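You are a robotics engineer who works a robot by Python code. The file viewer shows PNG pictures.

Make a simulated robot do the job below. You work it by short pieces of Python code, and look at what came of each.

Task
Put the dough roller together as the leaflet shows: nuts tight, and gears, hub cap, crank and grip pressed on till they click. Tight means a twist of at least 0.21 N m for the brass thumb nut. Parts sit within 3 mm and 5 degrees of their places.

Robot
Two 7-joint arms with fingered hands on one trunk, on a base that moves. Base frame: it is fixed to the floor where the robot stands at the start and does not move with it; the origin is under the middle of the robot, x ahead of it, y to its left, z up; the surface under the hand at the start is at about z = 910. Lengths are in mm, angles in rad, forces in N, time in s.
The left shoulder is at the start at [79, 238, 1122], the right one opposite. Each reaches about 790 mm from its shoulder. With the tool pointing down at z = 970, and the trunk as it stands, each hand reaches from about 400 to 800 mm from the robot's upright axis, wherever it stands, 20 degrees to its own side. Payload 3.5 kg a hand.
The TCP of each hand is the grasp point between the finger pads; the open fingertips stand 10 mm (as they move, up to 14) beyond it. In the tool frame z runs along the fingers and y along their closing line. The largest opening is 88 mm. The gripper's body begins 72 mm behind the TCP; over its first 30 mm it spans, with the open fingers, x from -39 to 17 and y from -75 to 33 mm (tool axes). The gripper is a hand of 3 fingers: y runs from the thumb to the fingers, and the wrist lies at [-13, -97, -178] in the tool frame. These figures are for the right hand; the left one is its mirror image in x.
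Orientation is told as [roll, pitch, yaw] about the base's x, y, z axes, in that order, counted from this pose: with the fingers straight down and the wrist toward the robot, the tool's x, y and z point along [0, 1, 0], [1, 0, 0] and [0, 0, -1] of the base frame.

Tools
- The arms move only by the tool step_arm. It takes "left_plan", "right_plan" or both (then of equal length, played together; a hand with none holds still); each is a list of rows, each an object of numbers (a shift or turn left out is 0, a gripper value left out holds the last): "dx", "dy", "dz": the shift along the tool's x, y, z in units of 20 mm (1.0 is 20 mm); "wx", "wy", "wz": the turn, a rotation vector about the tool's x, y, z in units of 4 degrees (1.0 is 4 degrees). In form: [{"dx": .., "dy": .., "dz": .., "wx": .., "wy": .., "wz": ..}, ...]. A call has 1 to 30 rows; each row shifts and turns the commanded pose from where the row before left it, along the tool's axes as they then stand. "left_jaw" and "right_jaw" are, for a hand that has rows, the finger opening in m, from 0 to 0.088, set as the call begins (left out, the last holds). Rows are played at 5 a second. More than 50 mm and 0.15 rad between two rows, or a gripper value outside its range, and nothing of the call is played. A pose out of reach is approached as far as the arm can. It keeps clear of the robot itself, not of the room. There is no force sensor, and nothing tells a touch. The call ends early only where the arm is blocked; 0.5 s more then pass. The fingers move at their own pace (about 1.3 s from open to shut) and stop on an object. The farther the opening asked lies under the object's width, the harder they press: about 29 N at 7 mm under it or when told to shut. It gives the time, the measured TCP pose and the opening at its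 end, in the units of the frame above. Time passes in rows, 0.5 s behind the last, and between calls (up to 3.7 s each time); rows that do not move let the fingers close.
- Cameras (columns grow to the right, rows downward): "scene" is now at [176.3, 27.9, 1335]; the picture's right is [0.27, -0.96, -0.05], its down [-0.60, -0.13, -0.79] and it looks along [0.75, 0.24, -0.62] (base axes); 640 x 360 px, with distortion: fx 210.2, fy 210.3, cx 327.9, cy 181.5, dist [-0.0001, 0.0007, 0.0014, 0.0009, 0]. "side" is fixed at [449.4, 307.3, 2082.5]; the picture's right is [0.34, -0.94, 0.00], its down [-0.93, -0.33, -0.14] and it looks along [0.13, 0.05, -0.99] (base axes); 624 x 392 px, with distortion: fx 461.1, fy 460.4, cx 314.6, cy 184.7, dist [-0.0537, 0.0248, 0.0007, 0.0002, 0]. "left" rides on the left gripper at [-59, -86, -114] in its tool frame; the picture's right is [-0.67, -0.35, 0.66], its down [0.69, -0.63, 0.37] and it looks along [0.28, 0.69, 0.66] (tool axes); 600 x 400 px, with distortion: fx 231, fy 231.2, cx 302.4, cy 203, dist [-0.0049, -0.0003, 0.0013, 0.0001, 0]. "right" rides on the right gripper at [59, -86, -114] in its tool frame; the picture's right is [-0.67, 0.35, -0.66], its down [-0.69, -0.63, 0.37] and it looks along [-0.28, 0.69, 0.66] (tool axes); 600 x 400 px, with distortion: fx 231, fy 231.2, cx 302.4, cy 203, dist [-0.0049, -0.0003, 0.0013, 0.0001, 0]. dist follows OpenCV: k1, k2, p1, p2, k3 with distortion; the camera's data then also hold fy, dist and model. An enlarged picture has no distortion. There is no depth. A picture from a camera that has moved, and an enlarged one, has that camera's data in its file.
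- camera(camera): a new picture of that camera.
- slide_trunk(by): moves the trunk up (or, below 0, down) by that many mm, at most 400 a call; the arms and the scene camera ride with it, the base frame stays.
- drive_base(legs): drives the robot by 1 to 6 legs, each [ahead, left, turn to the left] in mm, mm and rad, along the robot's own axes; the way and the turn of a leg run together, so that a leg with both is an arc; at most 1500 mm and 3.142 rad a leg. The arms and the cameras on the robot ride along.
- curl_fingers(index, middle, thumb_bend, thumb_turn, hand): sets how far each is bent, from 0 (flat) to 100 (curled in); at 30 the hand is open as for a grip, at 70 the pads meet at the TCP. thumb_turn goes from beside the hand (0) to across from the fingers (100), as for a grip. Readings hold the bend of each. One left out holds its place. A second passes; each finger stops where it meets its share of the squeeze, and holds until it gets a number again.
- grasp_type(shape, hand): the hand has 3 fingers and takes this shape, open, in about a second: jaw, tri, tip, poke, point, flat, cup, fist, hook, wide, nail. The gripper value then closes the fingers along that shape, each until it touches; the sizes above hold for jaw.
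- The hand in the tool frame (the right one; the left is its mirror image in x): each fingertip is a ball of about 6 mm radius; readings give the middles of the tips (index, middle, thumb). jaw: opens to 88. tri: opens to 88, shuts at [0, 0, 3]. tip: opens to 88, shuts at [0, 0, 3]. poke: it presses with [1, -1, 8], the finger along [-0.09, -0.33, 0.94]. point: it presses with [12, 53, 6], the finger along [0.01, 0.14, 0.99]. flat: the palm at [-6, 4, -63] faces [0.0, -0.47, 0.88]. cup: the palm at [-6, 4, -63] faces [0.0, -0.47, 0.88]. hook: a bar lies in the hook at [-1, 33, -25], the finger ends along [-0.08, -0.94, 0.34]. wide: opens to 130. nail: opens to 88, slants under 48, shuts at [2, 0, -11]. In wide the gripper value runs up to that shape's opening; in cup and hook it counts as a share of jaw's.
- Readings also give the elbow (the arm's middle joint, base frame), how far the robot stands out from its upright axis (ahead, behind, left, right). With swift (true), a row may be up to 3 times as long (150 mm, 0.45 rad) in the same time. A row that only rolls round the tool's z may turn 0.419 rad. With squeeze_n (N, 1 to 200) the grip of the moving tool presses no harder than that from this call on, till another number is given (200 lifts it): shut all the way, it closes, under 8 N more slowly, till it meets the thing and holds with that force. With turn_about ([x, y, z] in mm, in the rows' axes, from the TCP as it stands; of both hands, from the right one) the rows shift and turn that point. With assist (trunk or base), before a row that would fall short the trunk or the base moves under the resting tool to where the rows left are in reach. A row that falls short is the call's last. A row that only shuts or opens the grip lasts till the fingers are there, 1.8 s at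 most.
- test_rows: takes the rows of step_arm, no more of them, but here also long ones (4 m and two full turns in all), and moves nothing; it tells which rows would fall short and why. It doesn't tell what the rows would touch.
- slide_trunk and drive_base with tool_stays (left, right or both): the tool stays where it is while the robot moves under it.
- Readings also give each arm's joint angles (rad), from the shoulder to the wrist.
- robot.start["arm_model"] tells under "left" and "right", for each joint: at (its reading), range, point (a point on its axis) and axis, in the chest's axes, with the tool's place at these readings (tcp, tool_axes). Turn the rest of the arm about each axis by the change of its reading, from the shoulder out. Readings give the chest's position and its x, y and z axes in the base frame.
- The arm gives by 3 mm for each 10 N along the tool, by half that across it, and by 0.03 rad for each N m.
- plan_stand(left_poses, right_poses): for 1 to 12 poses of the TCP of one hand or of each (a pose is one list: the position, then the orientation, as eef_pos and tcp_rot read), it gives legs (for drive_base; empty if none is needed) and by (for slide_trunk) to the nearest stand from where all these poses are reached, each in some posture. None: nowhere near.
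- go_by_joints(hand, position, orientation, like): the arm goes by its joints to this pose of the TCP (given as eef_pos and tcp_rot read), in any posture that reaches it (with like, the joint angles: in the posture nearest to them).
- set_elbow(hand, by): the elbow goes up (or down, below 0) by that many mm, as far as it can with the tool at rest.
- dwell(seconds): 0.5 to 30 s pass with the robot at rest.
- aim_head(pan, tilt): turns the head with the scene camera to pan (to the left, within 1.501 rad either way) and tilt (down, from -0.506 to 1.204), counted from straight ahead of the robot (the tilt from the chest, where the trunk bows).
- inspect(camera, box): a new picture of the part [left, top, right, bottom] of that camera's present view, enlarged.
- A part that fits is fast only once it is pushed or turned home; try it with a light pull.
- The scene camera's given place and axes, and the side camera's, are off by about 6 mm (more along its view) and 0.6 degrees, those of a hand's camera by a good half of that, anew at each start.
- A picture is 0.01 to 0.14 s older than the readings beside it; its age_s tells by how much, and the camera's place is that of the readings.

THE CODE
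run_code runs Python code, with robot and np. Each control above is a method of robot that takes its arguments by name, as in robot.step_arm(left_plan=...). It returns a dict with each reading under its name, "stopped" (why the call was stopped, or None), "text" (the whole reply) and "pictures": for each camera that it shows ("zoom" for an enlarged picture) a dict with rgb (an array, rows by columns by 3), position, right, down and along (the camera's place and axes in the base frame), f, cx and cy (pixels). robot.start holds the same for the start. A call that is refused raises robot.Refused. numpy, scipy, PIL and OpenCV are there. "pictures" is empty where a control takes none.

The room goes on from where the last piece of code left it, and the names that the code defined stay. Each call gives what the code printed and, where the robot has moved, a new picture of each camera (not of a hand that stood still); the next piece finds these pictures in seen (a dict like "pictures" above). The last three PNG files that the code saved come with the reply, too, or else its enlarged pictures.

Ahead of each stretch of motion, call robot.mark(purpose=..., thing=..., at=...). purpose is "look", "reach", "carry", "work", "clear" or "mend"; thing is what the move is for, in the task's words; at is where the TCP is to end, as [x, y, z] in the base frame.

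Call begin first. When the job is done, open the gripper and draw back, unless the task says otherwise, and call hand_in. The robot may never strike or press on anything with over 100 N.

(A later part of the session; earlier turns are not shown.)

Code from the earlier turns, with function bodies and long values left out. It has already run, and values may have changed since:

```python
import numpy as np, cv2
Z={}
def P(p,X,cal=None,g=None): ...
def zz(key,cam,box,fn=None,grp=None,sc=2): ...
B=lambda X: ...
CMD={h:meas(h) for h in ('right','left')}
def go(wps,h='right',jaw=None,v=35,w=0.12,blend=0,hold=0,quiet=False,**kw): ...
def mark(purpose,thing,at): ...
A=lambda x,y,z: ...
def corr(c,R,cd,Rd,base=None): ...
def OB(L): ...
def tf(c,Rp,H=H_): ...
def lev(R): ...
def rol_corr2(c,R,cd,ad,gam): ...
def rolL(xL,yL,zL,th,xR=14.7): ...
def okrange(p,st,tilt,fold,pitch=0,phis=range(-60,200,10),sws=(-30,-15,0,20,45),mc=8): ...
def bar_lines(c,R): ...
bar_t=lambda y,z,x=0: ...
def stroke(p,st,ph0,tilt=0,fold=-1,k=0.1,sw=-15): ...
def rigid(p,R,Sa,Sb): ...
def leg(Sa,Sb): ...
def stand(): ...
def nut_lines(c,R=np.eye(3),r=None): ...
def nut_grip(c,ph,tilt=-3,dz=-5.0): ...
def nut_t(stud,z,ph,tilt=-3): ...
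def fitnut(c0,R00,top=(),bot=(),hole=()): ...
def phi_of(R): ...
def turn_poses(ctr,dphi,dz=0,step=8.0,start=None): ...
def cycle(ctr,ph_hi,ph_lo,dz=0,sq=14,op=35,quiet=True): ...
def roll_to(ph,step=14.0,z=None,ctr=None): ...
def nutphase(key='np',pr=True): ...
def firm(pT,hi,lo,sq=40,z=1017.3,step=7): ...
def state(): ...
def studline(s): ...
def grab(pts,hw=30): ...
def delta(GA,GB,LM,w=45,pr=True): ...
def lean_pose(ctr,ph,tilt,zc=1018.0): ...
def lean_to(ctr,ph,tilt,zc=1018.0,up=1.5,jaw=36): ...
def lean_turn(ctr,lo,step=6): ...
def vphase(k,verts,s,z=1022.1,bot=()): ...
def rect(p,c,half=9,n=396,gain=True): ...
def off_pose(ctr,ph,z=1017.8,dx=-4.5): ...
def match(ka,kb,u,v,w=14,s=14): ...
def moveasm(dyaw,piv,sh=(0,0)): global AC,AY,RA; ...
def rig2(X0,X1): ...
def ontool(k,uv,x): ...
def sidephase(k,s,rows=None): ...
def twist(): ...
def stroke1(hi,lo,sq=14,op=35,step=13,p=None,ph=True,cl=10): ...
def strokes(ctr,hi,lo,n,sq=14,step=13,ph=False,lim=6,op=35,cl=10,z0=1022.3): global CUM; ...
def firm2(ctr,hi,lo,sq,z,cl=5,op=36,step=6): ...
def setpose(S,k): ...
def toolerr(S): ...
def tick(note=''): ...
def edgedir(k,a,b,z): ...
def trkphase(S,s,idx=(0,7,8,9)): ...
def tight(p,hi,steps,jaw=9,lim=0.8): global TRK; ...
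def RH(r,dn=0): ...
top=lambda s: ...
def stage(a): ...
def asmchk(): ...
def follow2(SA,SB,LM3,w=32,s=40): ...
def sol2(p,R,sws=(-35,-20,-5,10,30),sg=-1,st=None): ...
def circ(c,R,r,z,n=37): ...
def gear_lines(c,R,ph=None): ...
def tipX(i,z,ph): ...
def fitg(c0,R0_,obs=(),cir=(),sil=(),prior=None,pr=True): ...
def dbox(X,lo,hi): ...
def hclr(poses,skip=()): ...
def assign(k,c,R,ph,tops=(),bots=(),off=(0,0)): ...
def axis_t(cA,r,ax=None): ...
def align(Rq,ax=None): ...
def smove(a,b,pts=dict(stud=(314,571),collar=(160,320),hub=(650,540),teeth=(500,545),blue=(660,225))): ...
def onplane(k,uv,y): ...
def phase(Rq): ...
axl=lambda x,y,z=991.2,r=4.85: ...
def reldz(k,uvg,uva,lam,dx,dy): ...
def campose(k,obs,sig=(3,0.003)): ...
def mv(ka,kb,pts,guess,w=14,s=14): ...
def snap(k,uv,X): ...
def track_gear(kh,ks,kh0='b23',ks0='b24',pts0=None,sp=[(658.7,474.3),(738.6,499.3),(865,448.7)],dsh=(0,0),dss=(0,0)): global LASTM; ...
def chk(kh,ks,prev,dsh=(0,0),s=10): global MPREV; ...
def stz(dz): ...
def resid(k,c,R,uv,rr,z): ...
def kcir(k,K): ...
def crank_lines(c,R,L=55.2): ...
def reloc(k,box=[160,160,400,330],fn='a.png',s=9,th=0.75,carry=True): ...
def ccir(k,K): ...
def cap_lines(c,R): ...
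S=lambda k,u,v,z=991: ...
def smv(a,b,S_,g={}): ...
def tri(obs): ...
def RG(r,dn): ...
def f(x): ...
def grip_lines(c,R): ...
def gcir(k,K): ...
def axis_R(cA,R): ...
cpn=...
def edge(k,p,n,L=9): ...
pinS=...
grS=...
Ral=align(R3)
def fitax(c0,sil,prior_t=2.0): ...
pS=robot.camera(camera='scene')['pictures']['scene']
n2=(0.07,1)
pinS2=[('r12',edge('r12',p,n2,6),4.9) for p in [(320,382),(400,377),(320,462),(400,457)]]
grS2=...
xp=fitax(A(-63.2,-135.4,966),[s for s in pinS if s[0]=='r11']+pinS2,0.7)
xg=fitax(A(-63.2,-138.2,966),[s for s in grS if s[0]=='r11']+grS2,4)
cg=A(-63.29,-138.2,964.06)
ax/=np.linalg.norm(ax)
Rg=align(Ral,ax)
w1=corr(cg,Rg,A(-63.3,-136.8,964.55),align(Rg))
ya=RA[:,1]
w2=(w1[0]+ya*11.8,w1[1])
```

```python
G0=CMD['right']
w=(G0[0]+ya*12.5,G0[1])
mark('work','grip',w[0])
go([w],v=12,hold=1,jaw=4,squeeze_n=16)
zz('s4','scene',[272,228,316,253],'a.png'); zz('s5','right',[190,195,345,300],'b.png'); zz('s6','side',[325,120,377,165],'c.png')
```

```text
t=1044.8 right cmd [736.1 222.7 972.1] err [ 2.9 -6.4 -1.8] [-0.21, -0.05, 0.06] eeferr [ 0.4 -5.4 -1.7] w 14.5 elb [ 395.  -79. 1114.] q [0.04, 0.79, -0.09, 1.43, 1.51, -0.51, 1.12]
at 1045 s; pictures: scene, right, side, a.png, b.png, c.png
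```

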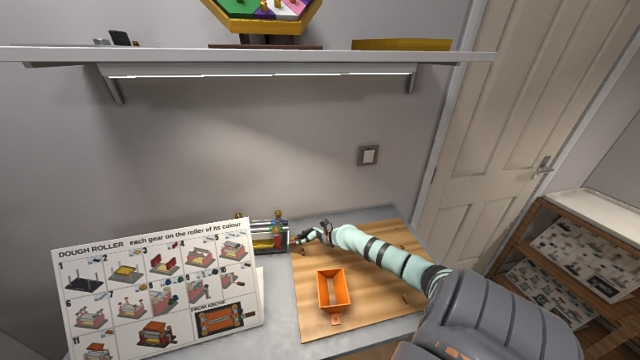

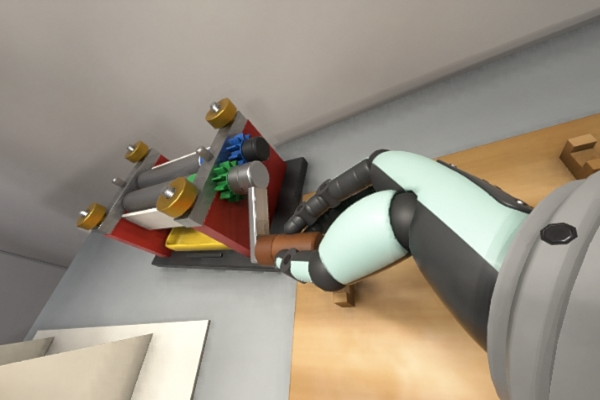

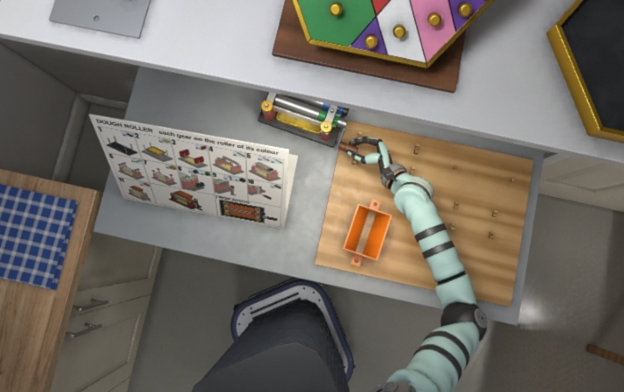

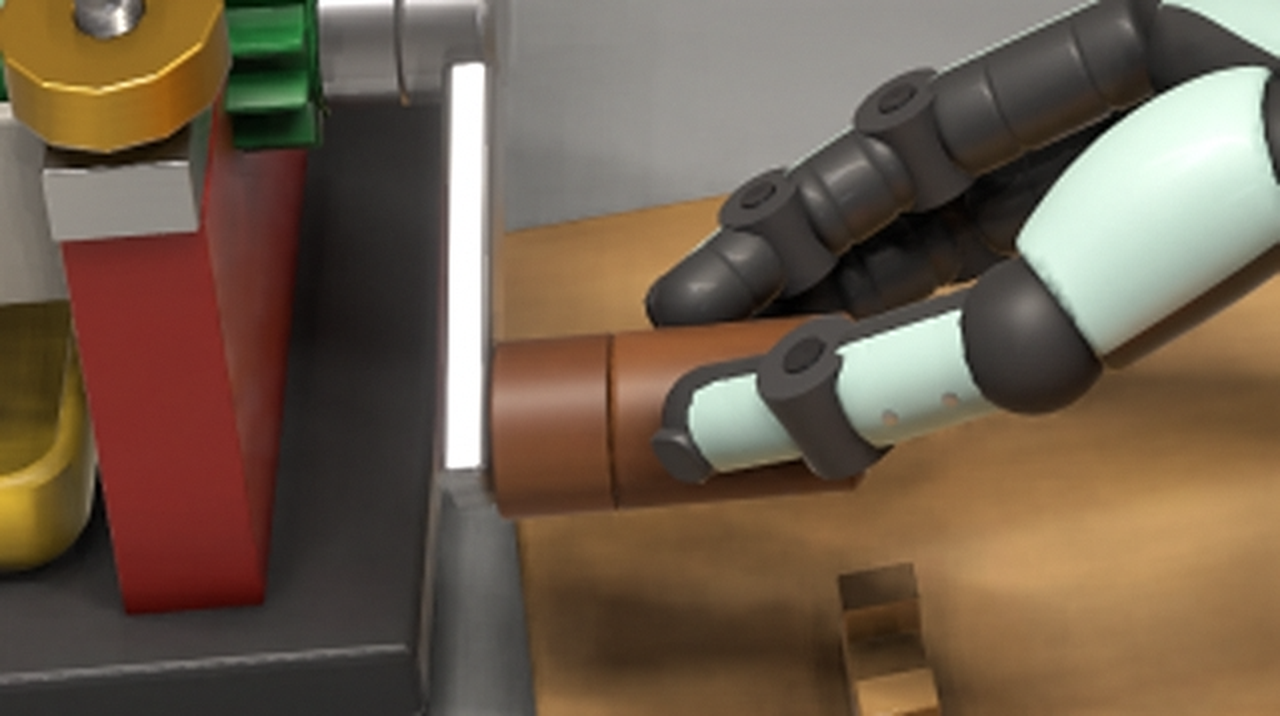

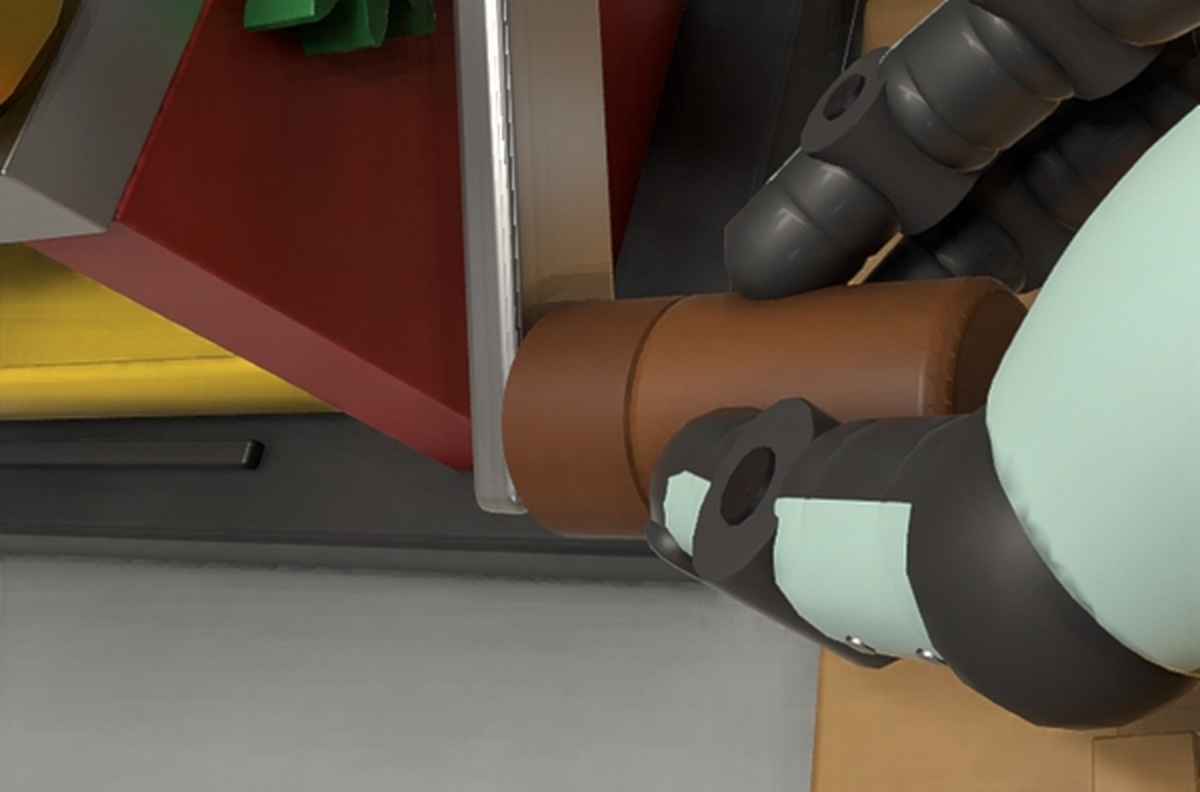

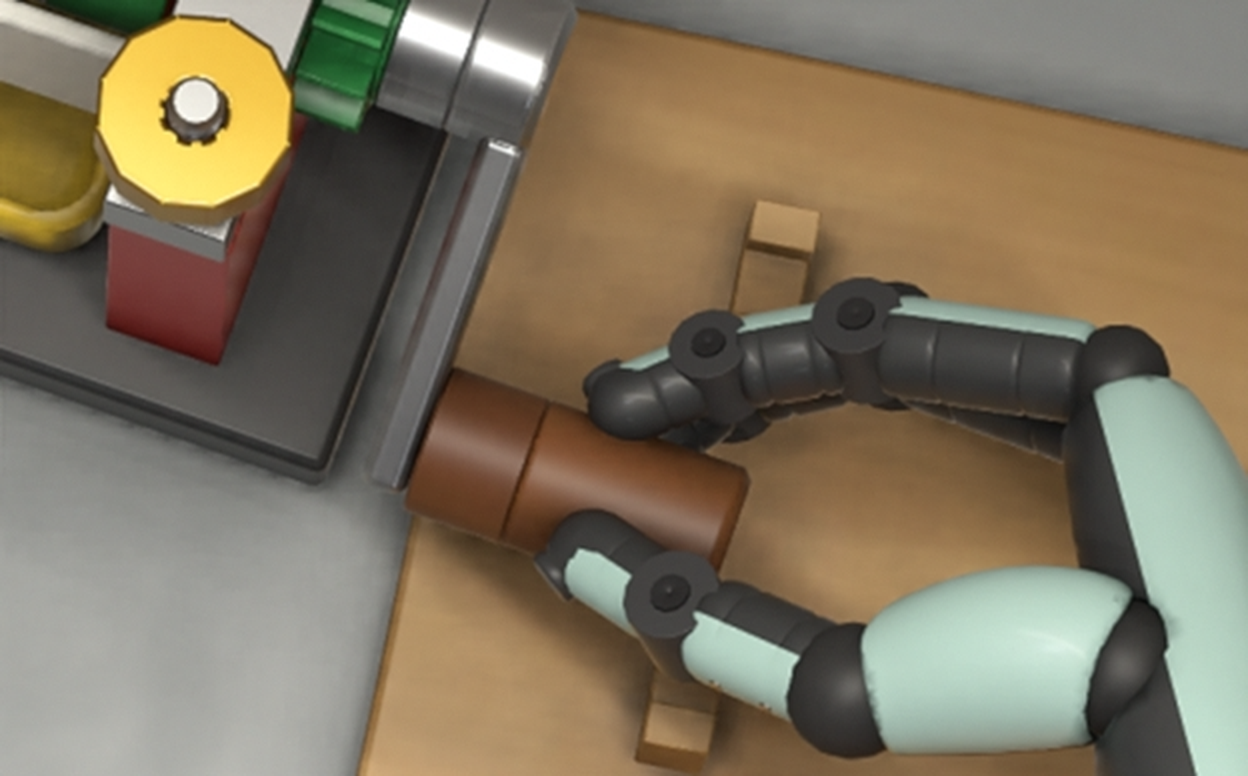

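```python
zz('s7','side',[336,138,354,153],'a.png'); zz('s8','scene',[283,237,299,249],'b.png')
```

```text
at 1045 s; pictures: a.png, b.png
```

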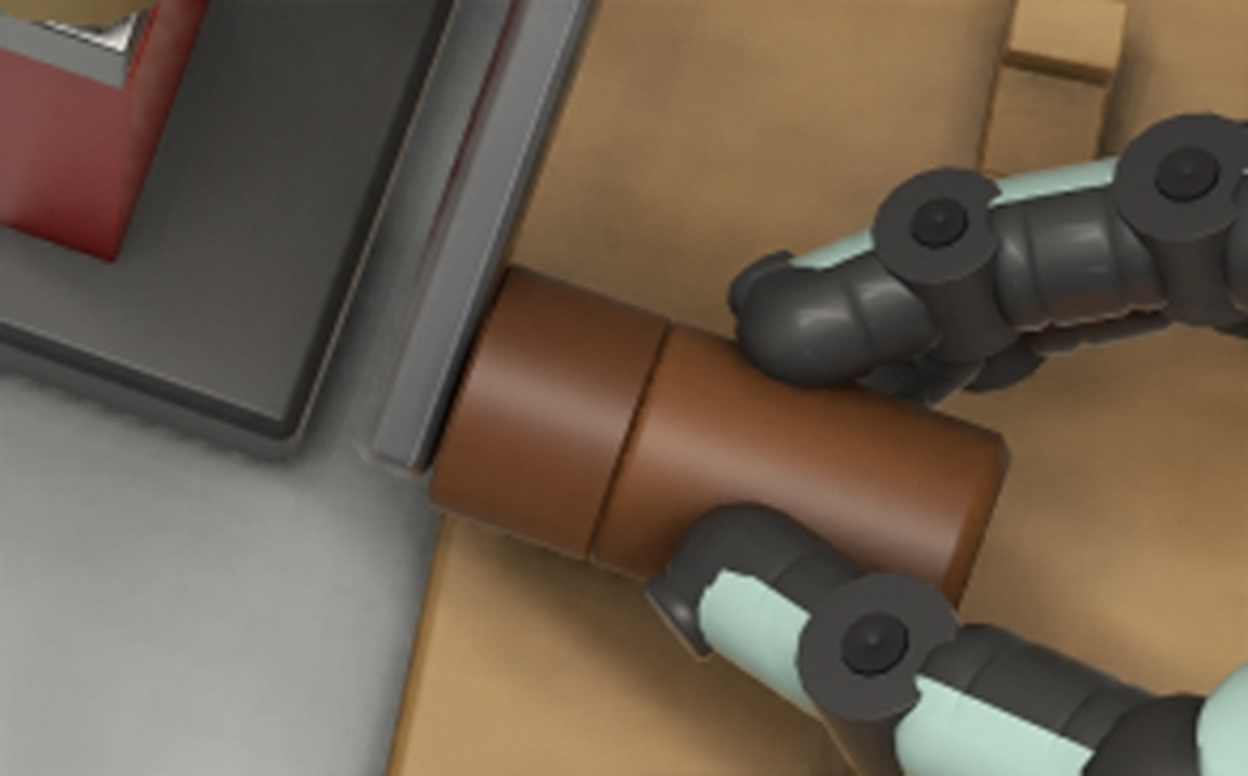

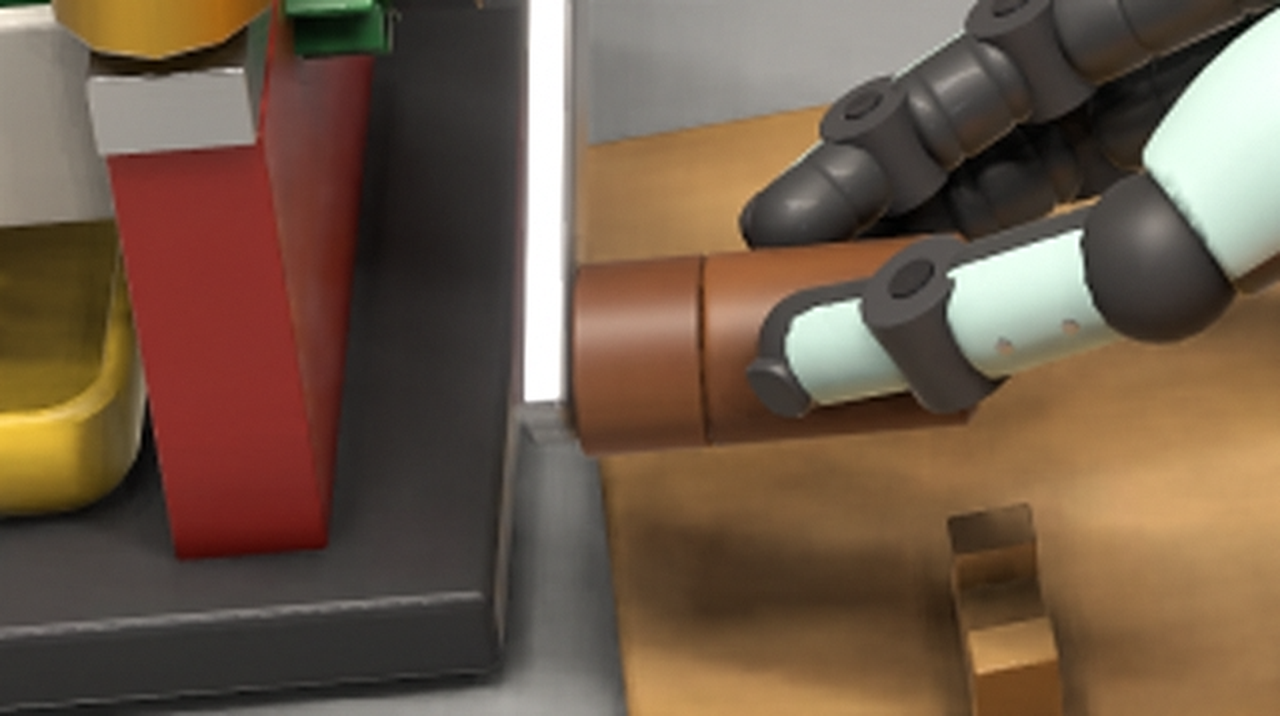

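```python
w=(G0[0]+ya*16.0,G0[1])
go([w],v=10,hold=1)
zz('s9','side',[336,138,354,153],'a.png'); zz('s10','scene',[283,237,299,249],'b.png'); zz('s11','right',[190,195,345,300],'c.png')
```

```text
t=1045.3 right cmd [736.5 226.2 972.1] err [ 2.  -9.9 -1.8] [-0.38, 0.0, 0.0] eeferr [ 1.2 -9.4 -1.3] w 14.4 elb [ 395.  -76. 1112.] q [0.04, 0.79, -0.1, 1.43, 1.5, -0.51, 1.12] 
at 1045 s; pictures: scene, side, a.png, b.png, c.png
```

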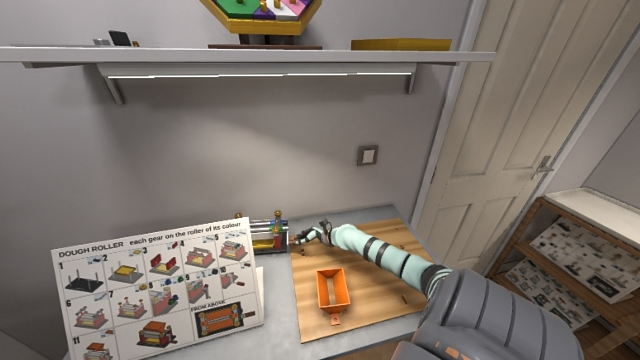

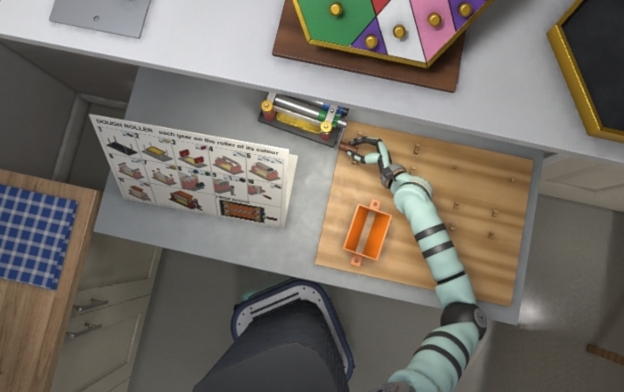

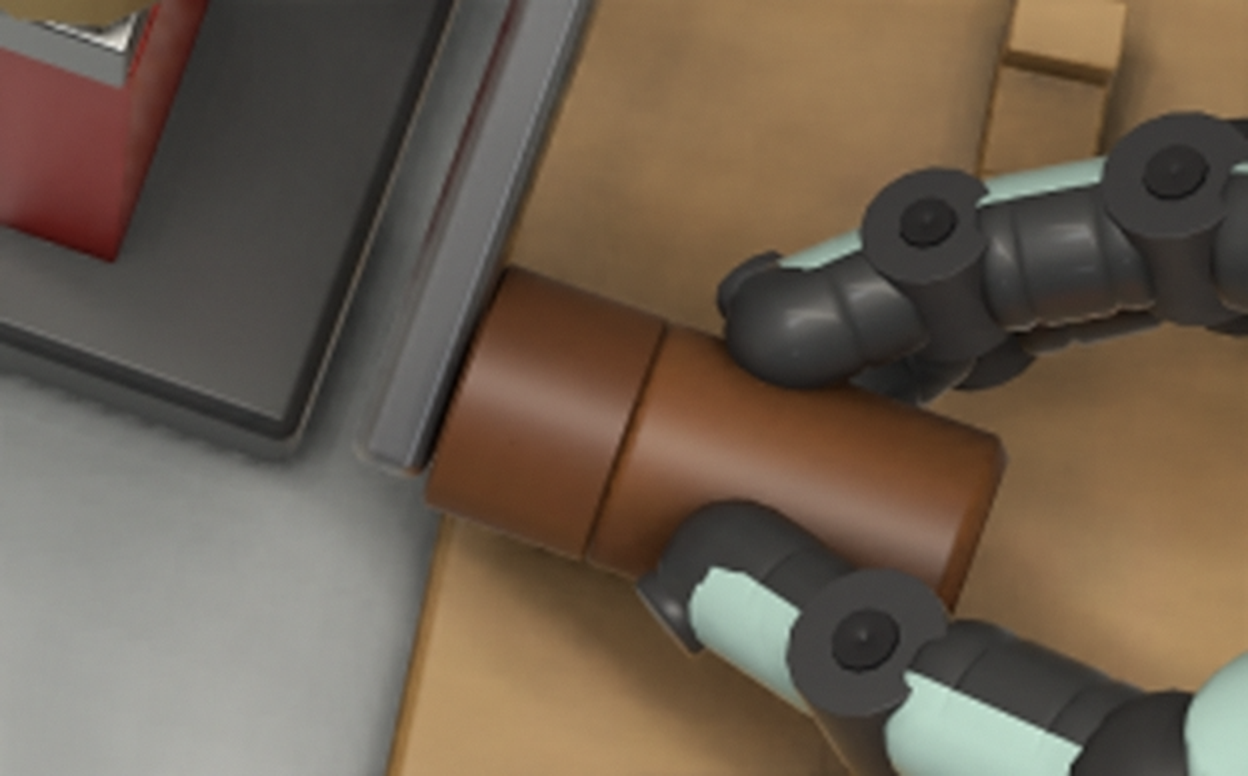

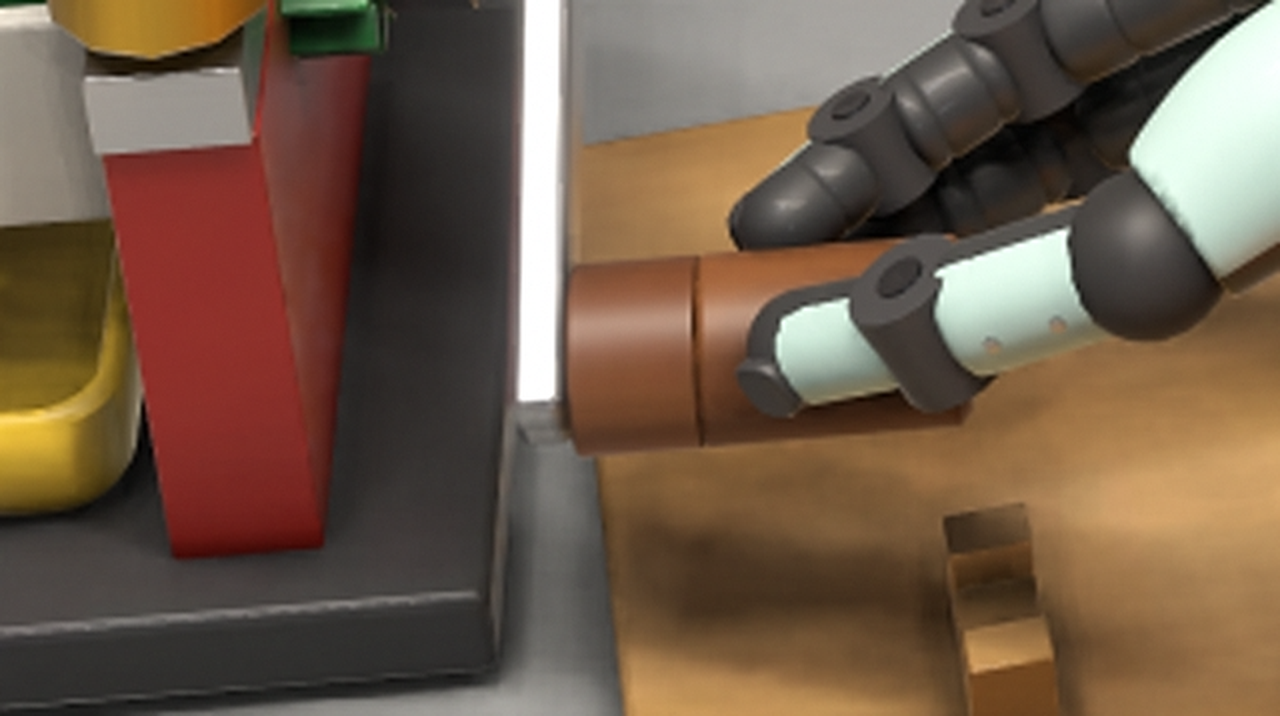

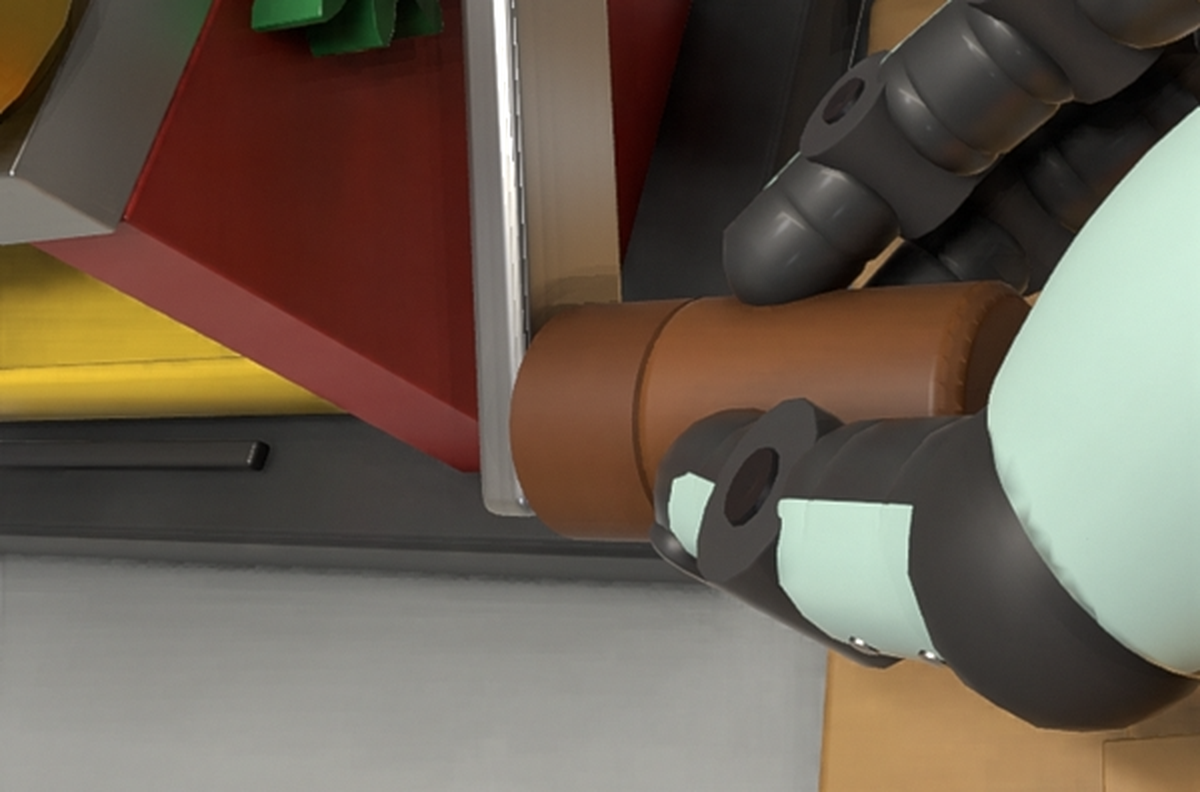

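```python
w=(G0[0]+ya*2.5,G0[1])
go([w],v=16,hold=1)
zz('s12','side',[336,138,354,153],'a.png'); zz('s13','scene',[283,237,299,249],'b.png'); zz('s14','side',[325,105,377,155],'c.png')
```

```text
t=1046.0 right cmd [734.7 212.8 972.1] err [ 2.5 -1.2  0. ] [-0.18, -0.14, 0.18] eeferr [ 1.8 -0.2  0.4] w 14.5 elb [ 394.  -81. 1118.] q [0.02, 0.8, -0.08, 1.44, 1.54, -0.51, 1.09]
at 1046 s; pictures: scene, right, left, side, a.png, b.png, c.png
```

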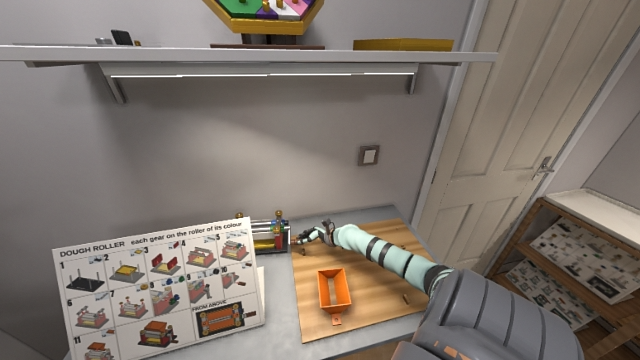

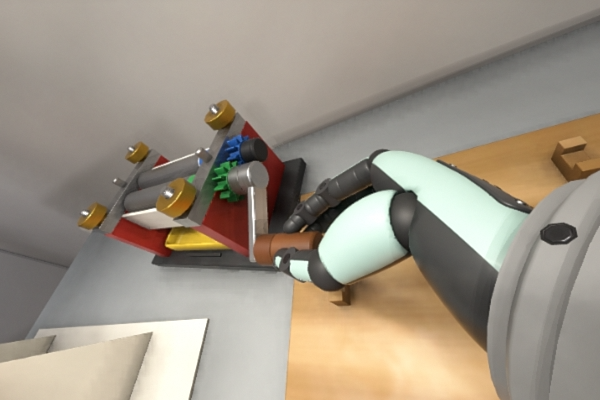

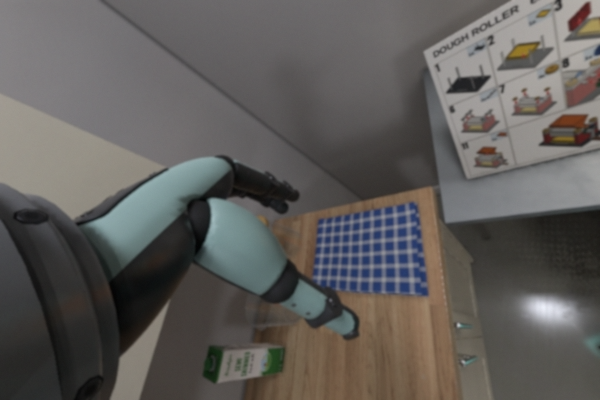

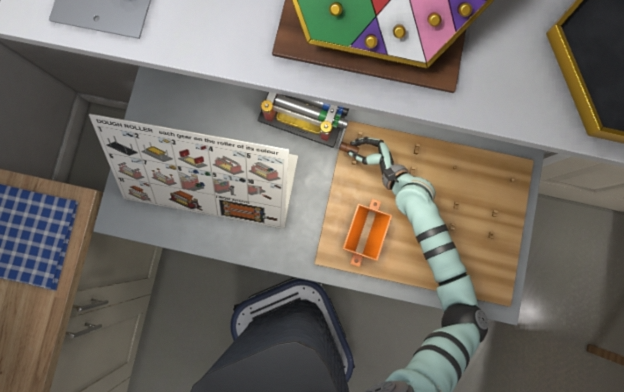

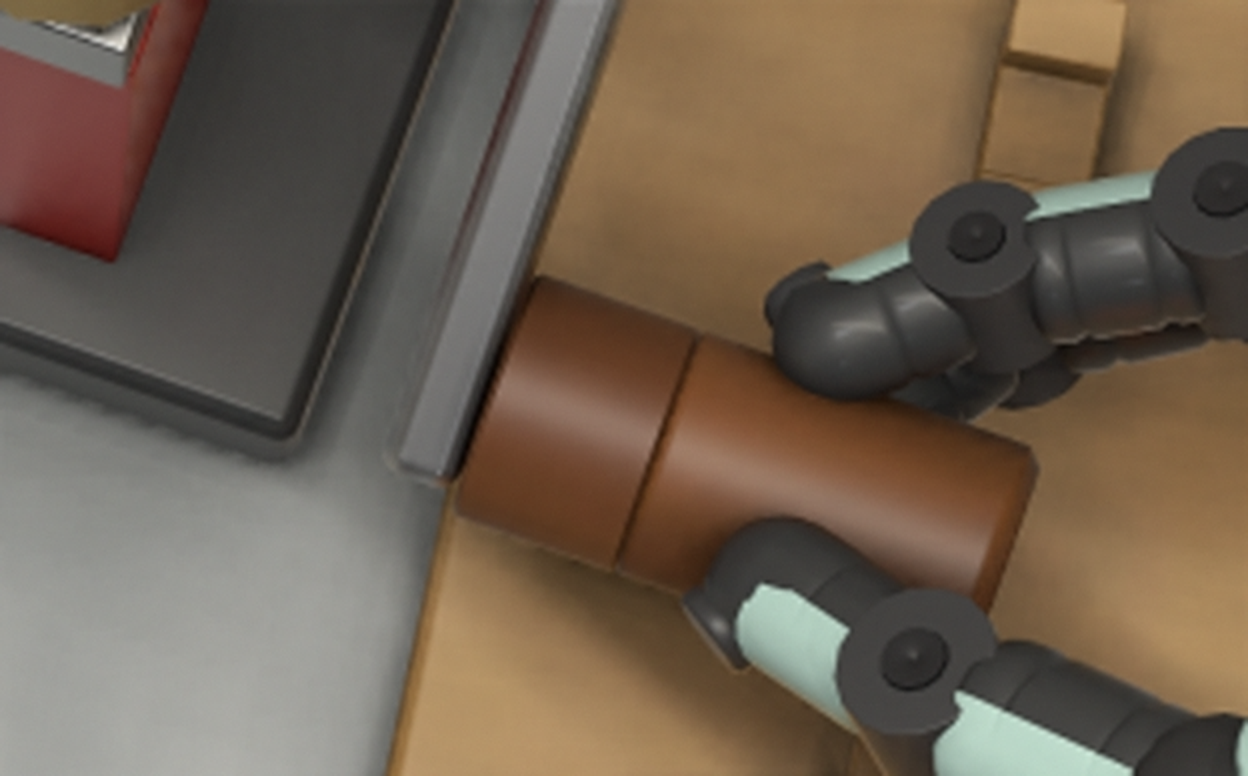

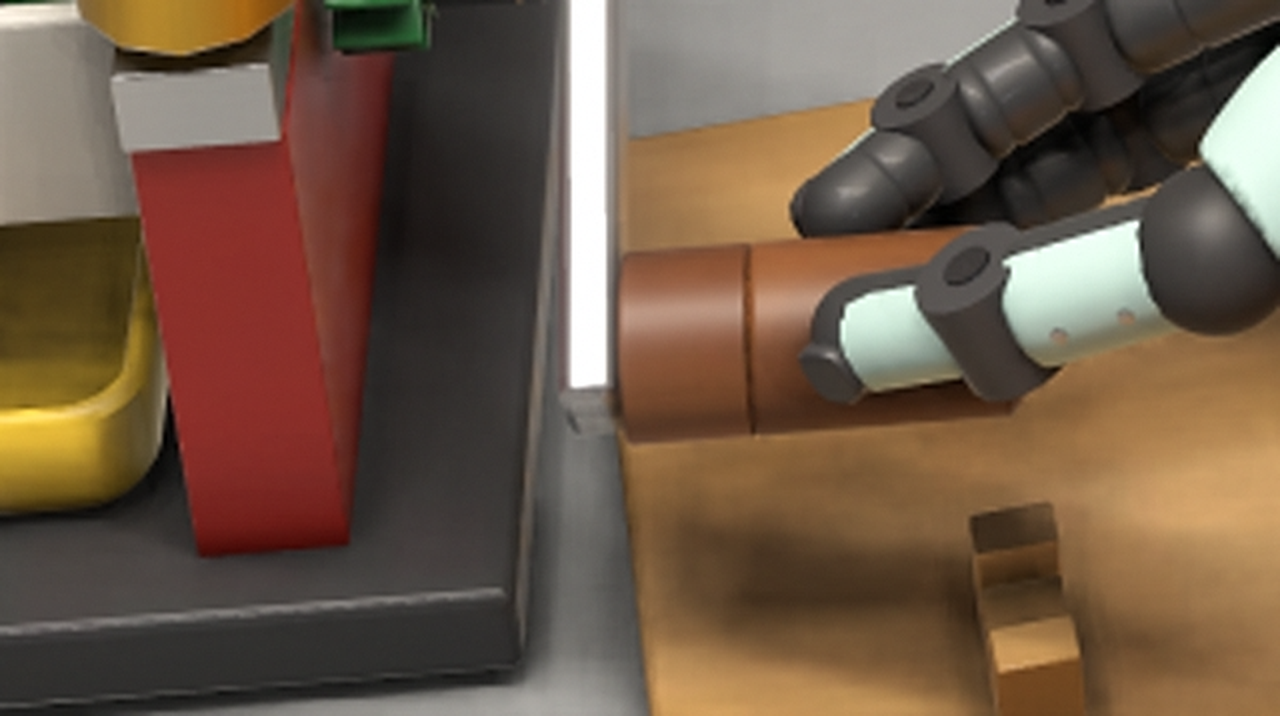

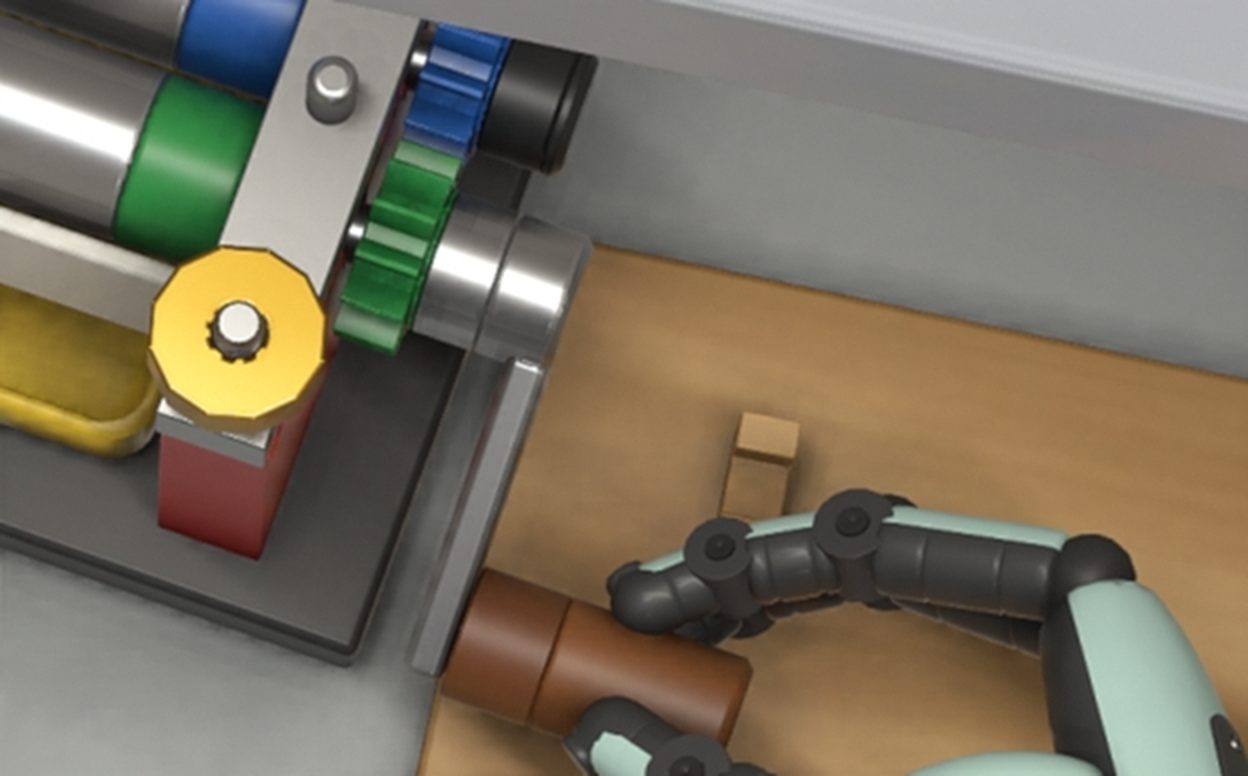

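```python
w=(G0[0]+ya*(-0.8),G0[1])
go([w],v=10,hold=1)
zz('s15','side',[336,138,354,153],'a.png'); zz('s16','side',[325,105,377,155],'c.png')
```

```text
t=1047.0 right cmd [734.3 209.6 972.1] err [ 4.  -2.6 -2. ] [-0.31, -0.1, 0.09] eeferr [ 1.1 -1.9 -1.6] w 15.3 elb [ 389.  -85. 1116.] q [0.02, 0.8, -0.08, 1.43, 1.57, -0.51, 1.07]
at 1047 s; pictures: scene, right, side, a.png, c.png
```

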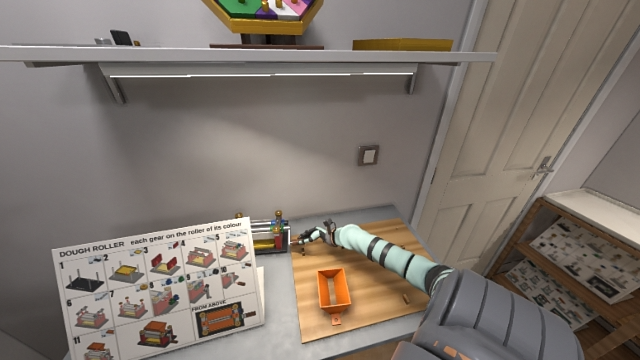

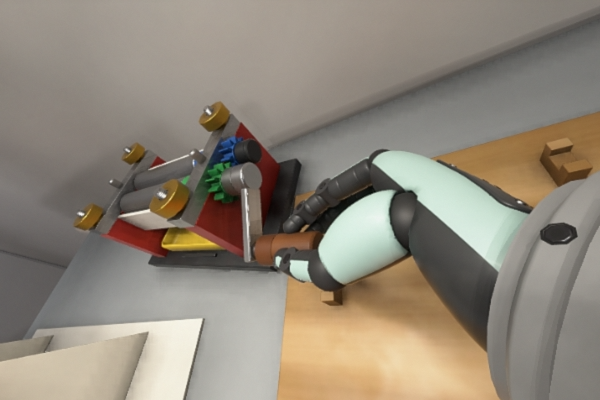

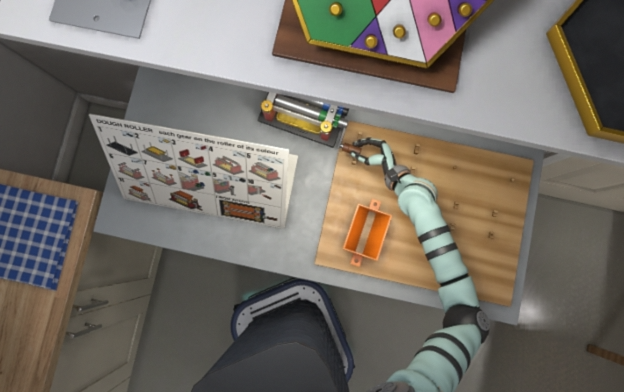

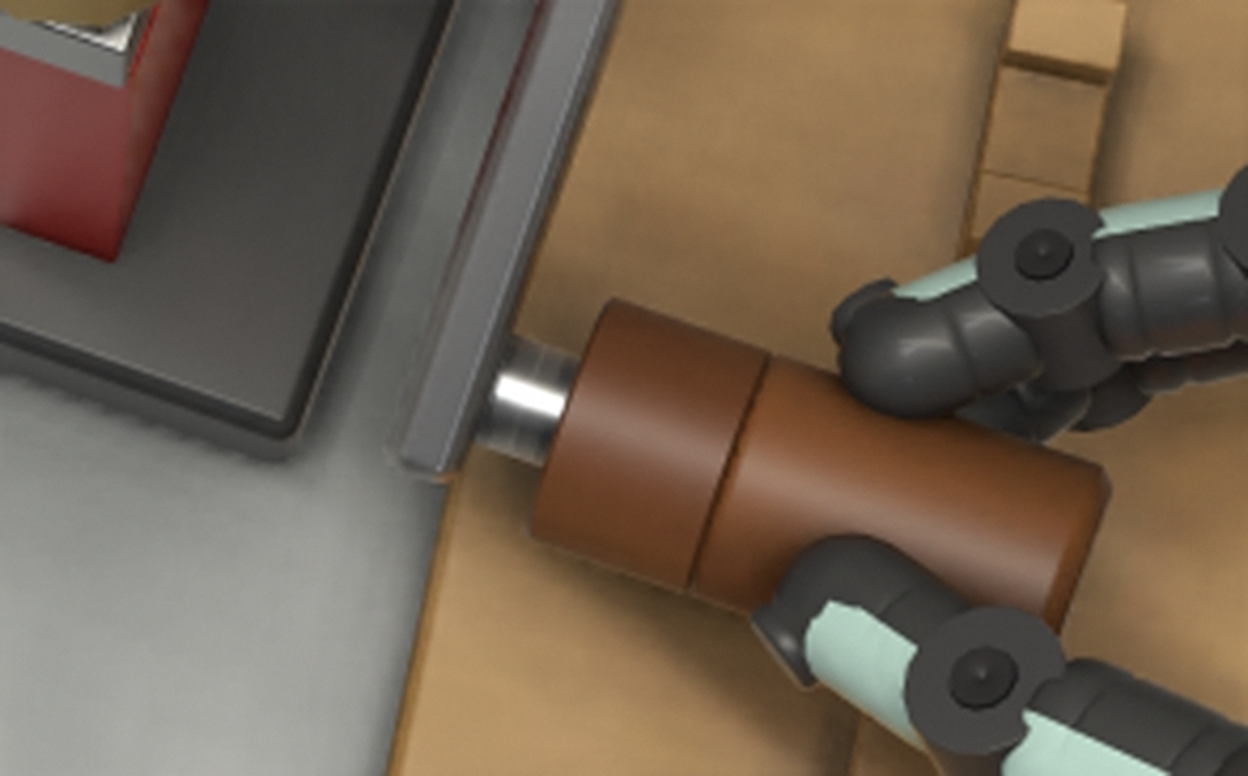

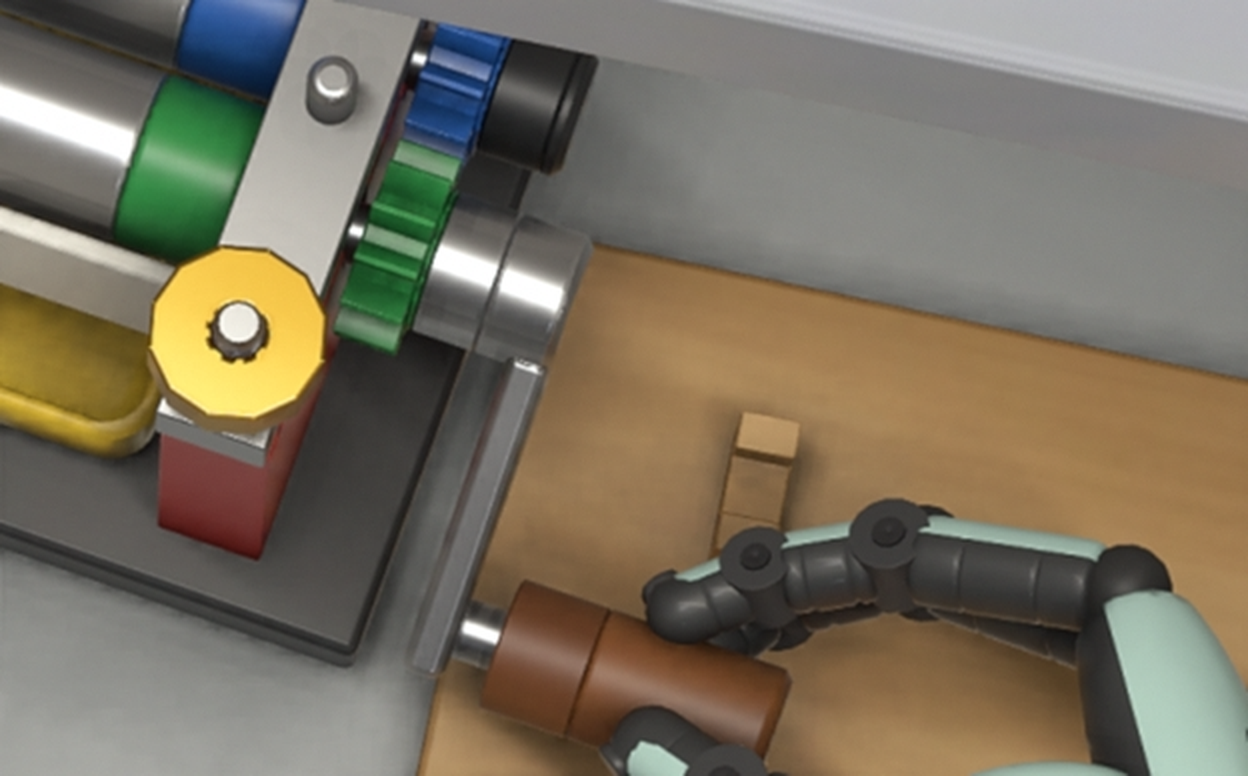

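```python
w=(G0[0]+ya*(-9.3),G0[1])
mark('mend','grip',w[0])
go([w],v=15,hold=1)
zz('t1','side',[336,138,354,153],'a.png'); zz('t2','scene',[283,237,299,249],'b.png'); zz('t3','right',[190,195,345,300],'c.png')
```

```text
t=1047.5 right cmd [733.2 201.1 972.1] err [ 2.  -3.6 -0.3] [-0.16, -0.11, 0.17] eeferr [-0.8 -2.4 -2. ] w 14.9 elb [ 388.  -91. 1115.] q [-0.0, 0.81, -0.06, 1.44, 1.6, -0.52, 1.04]
at 1048 s; pictures: scene, right, side, a.png, b.png, c.png
```

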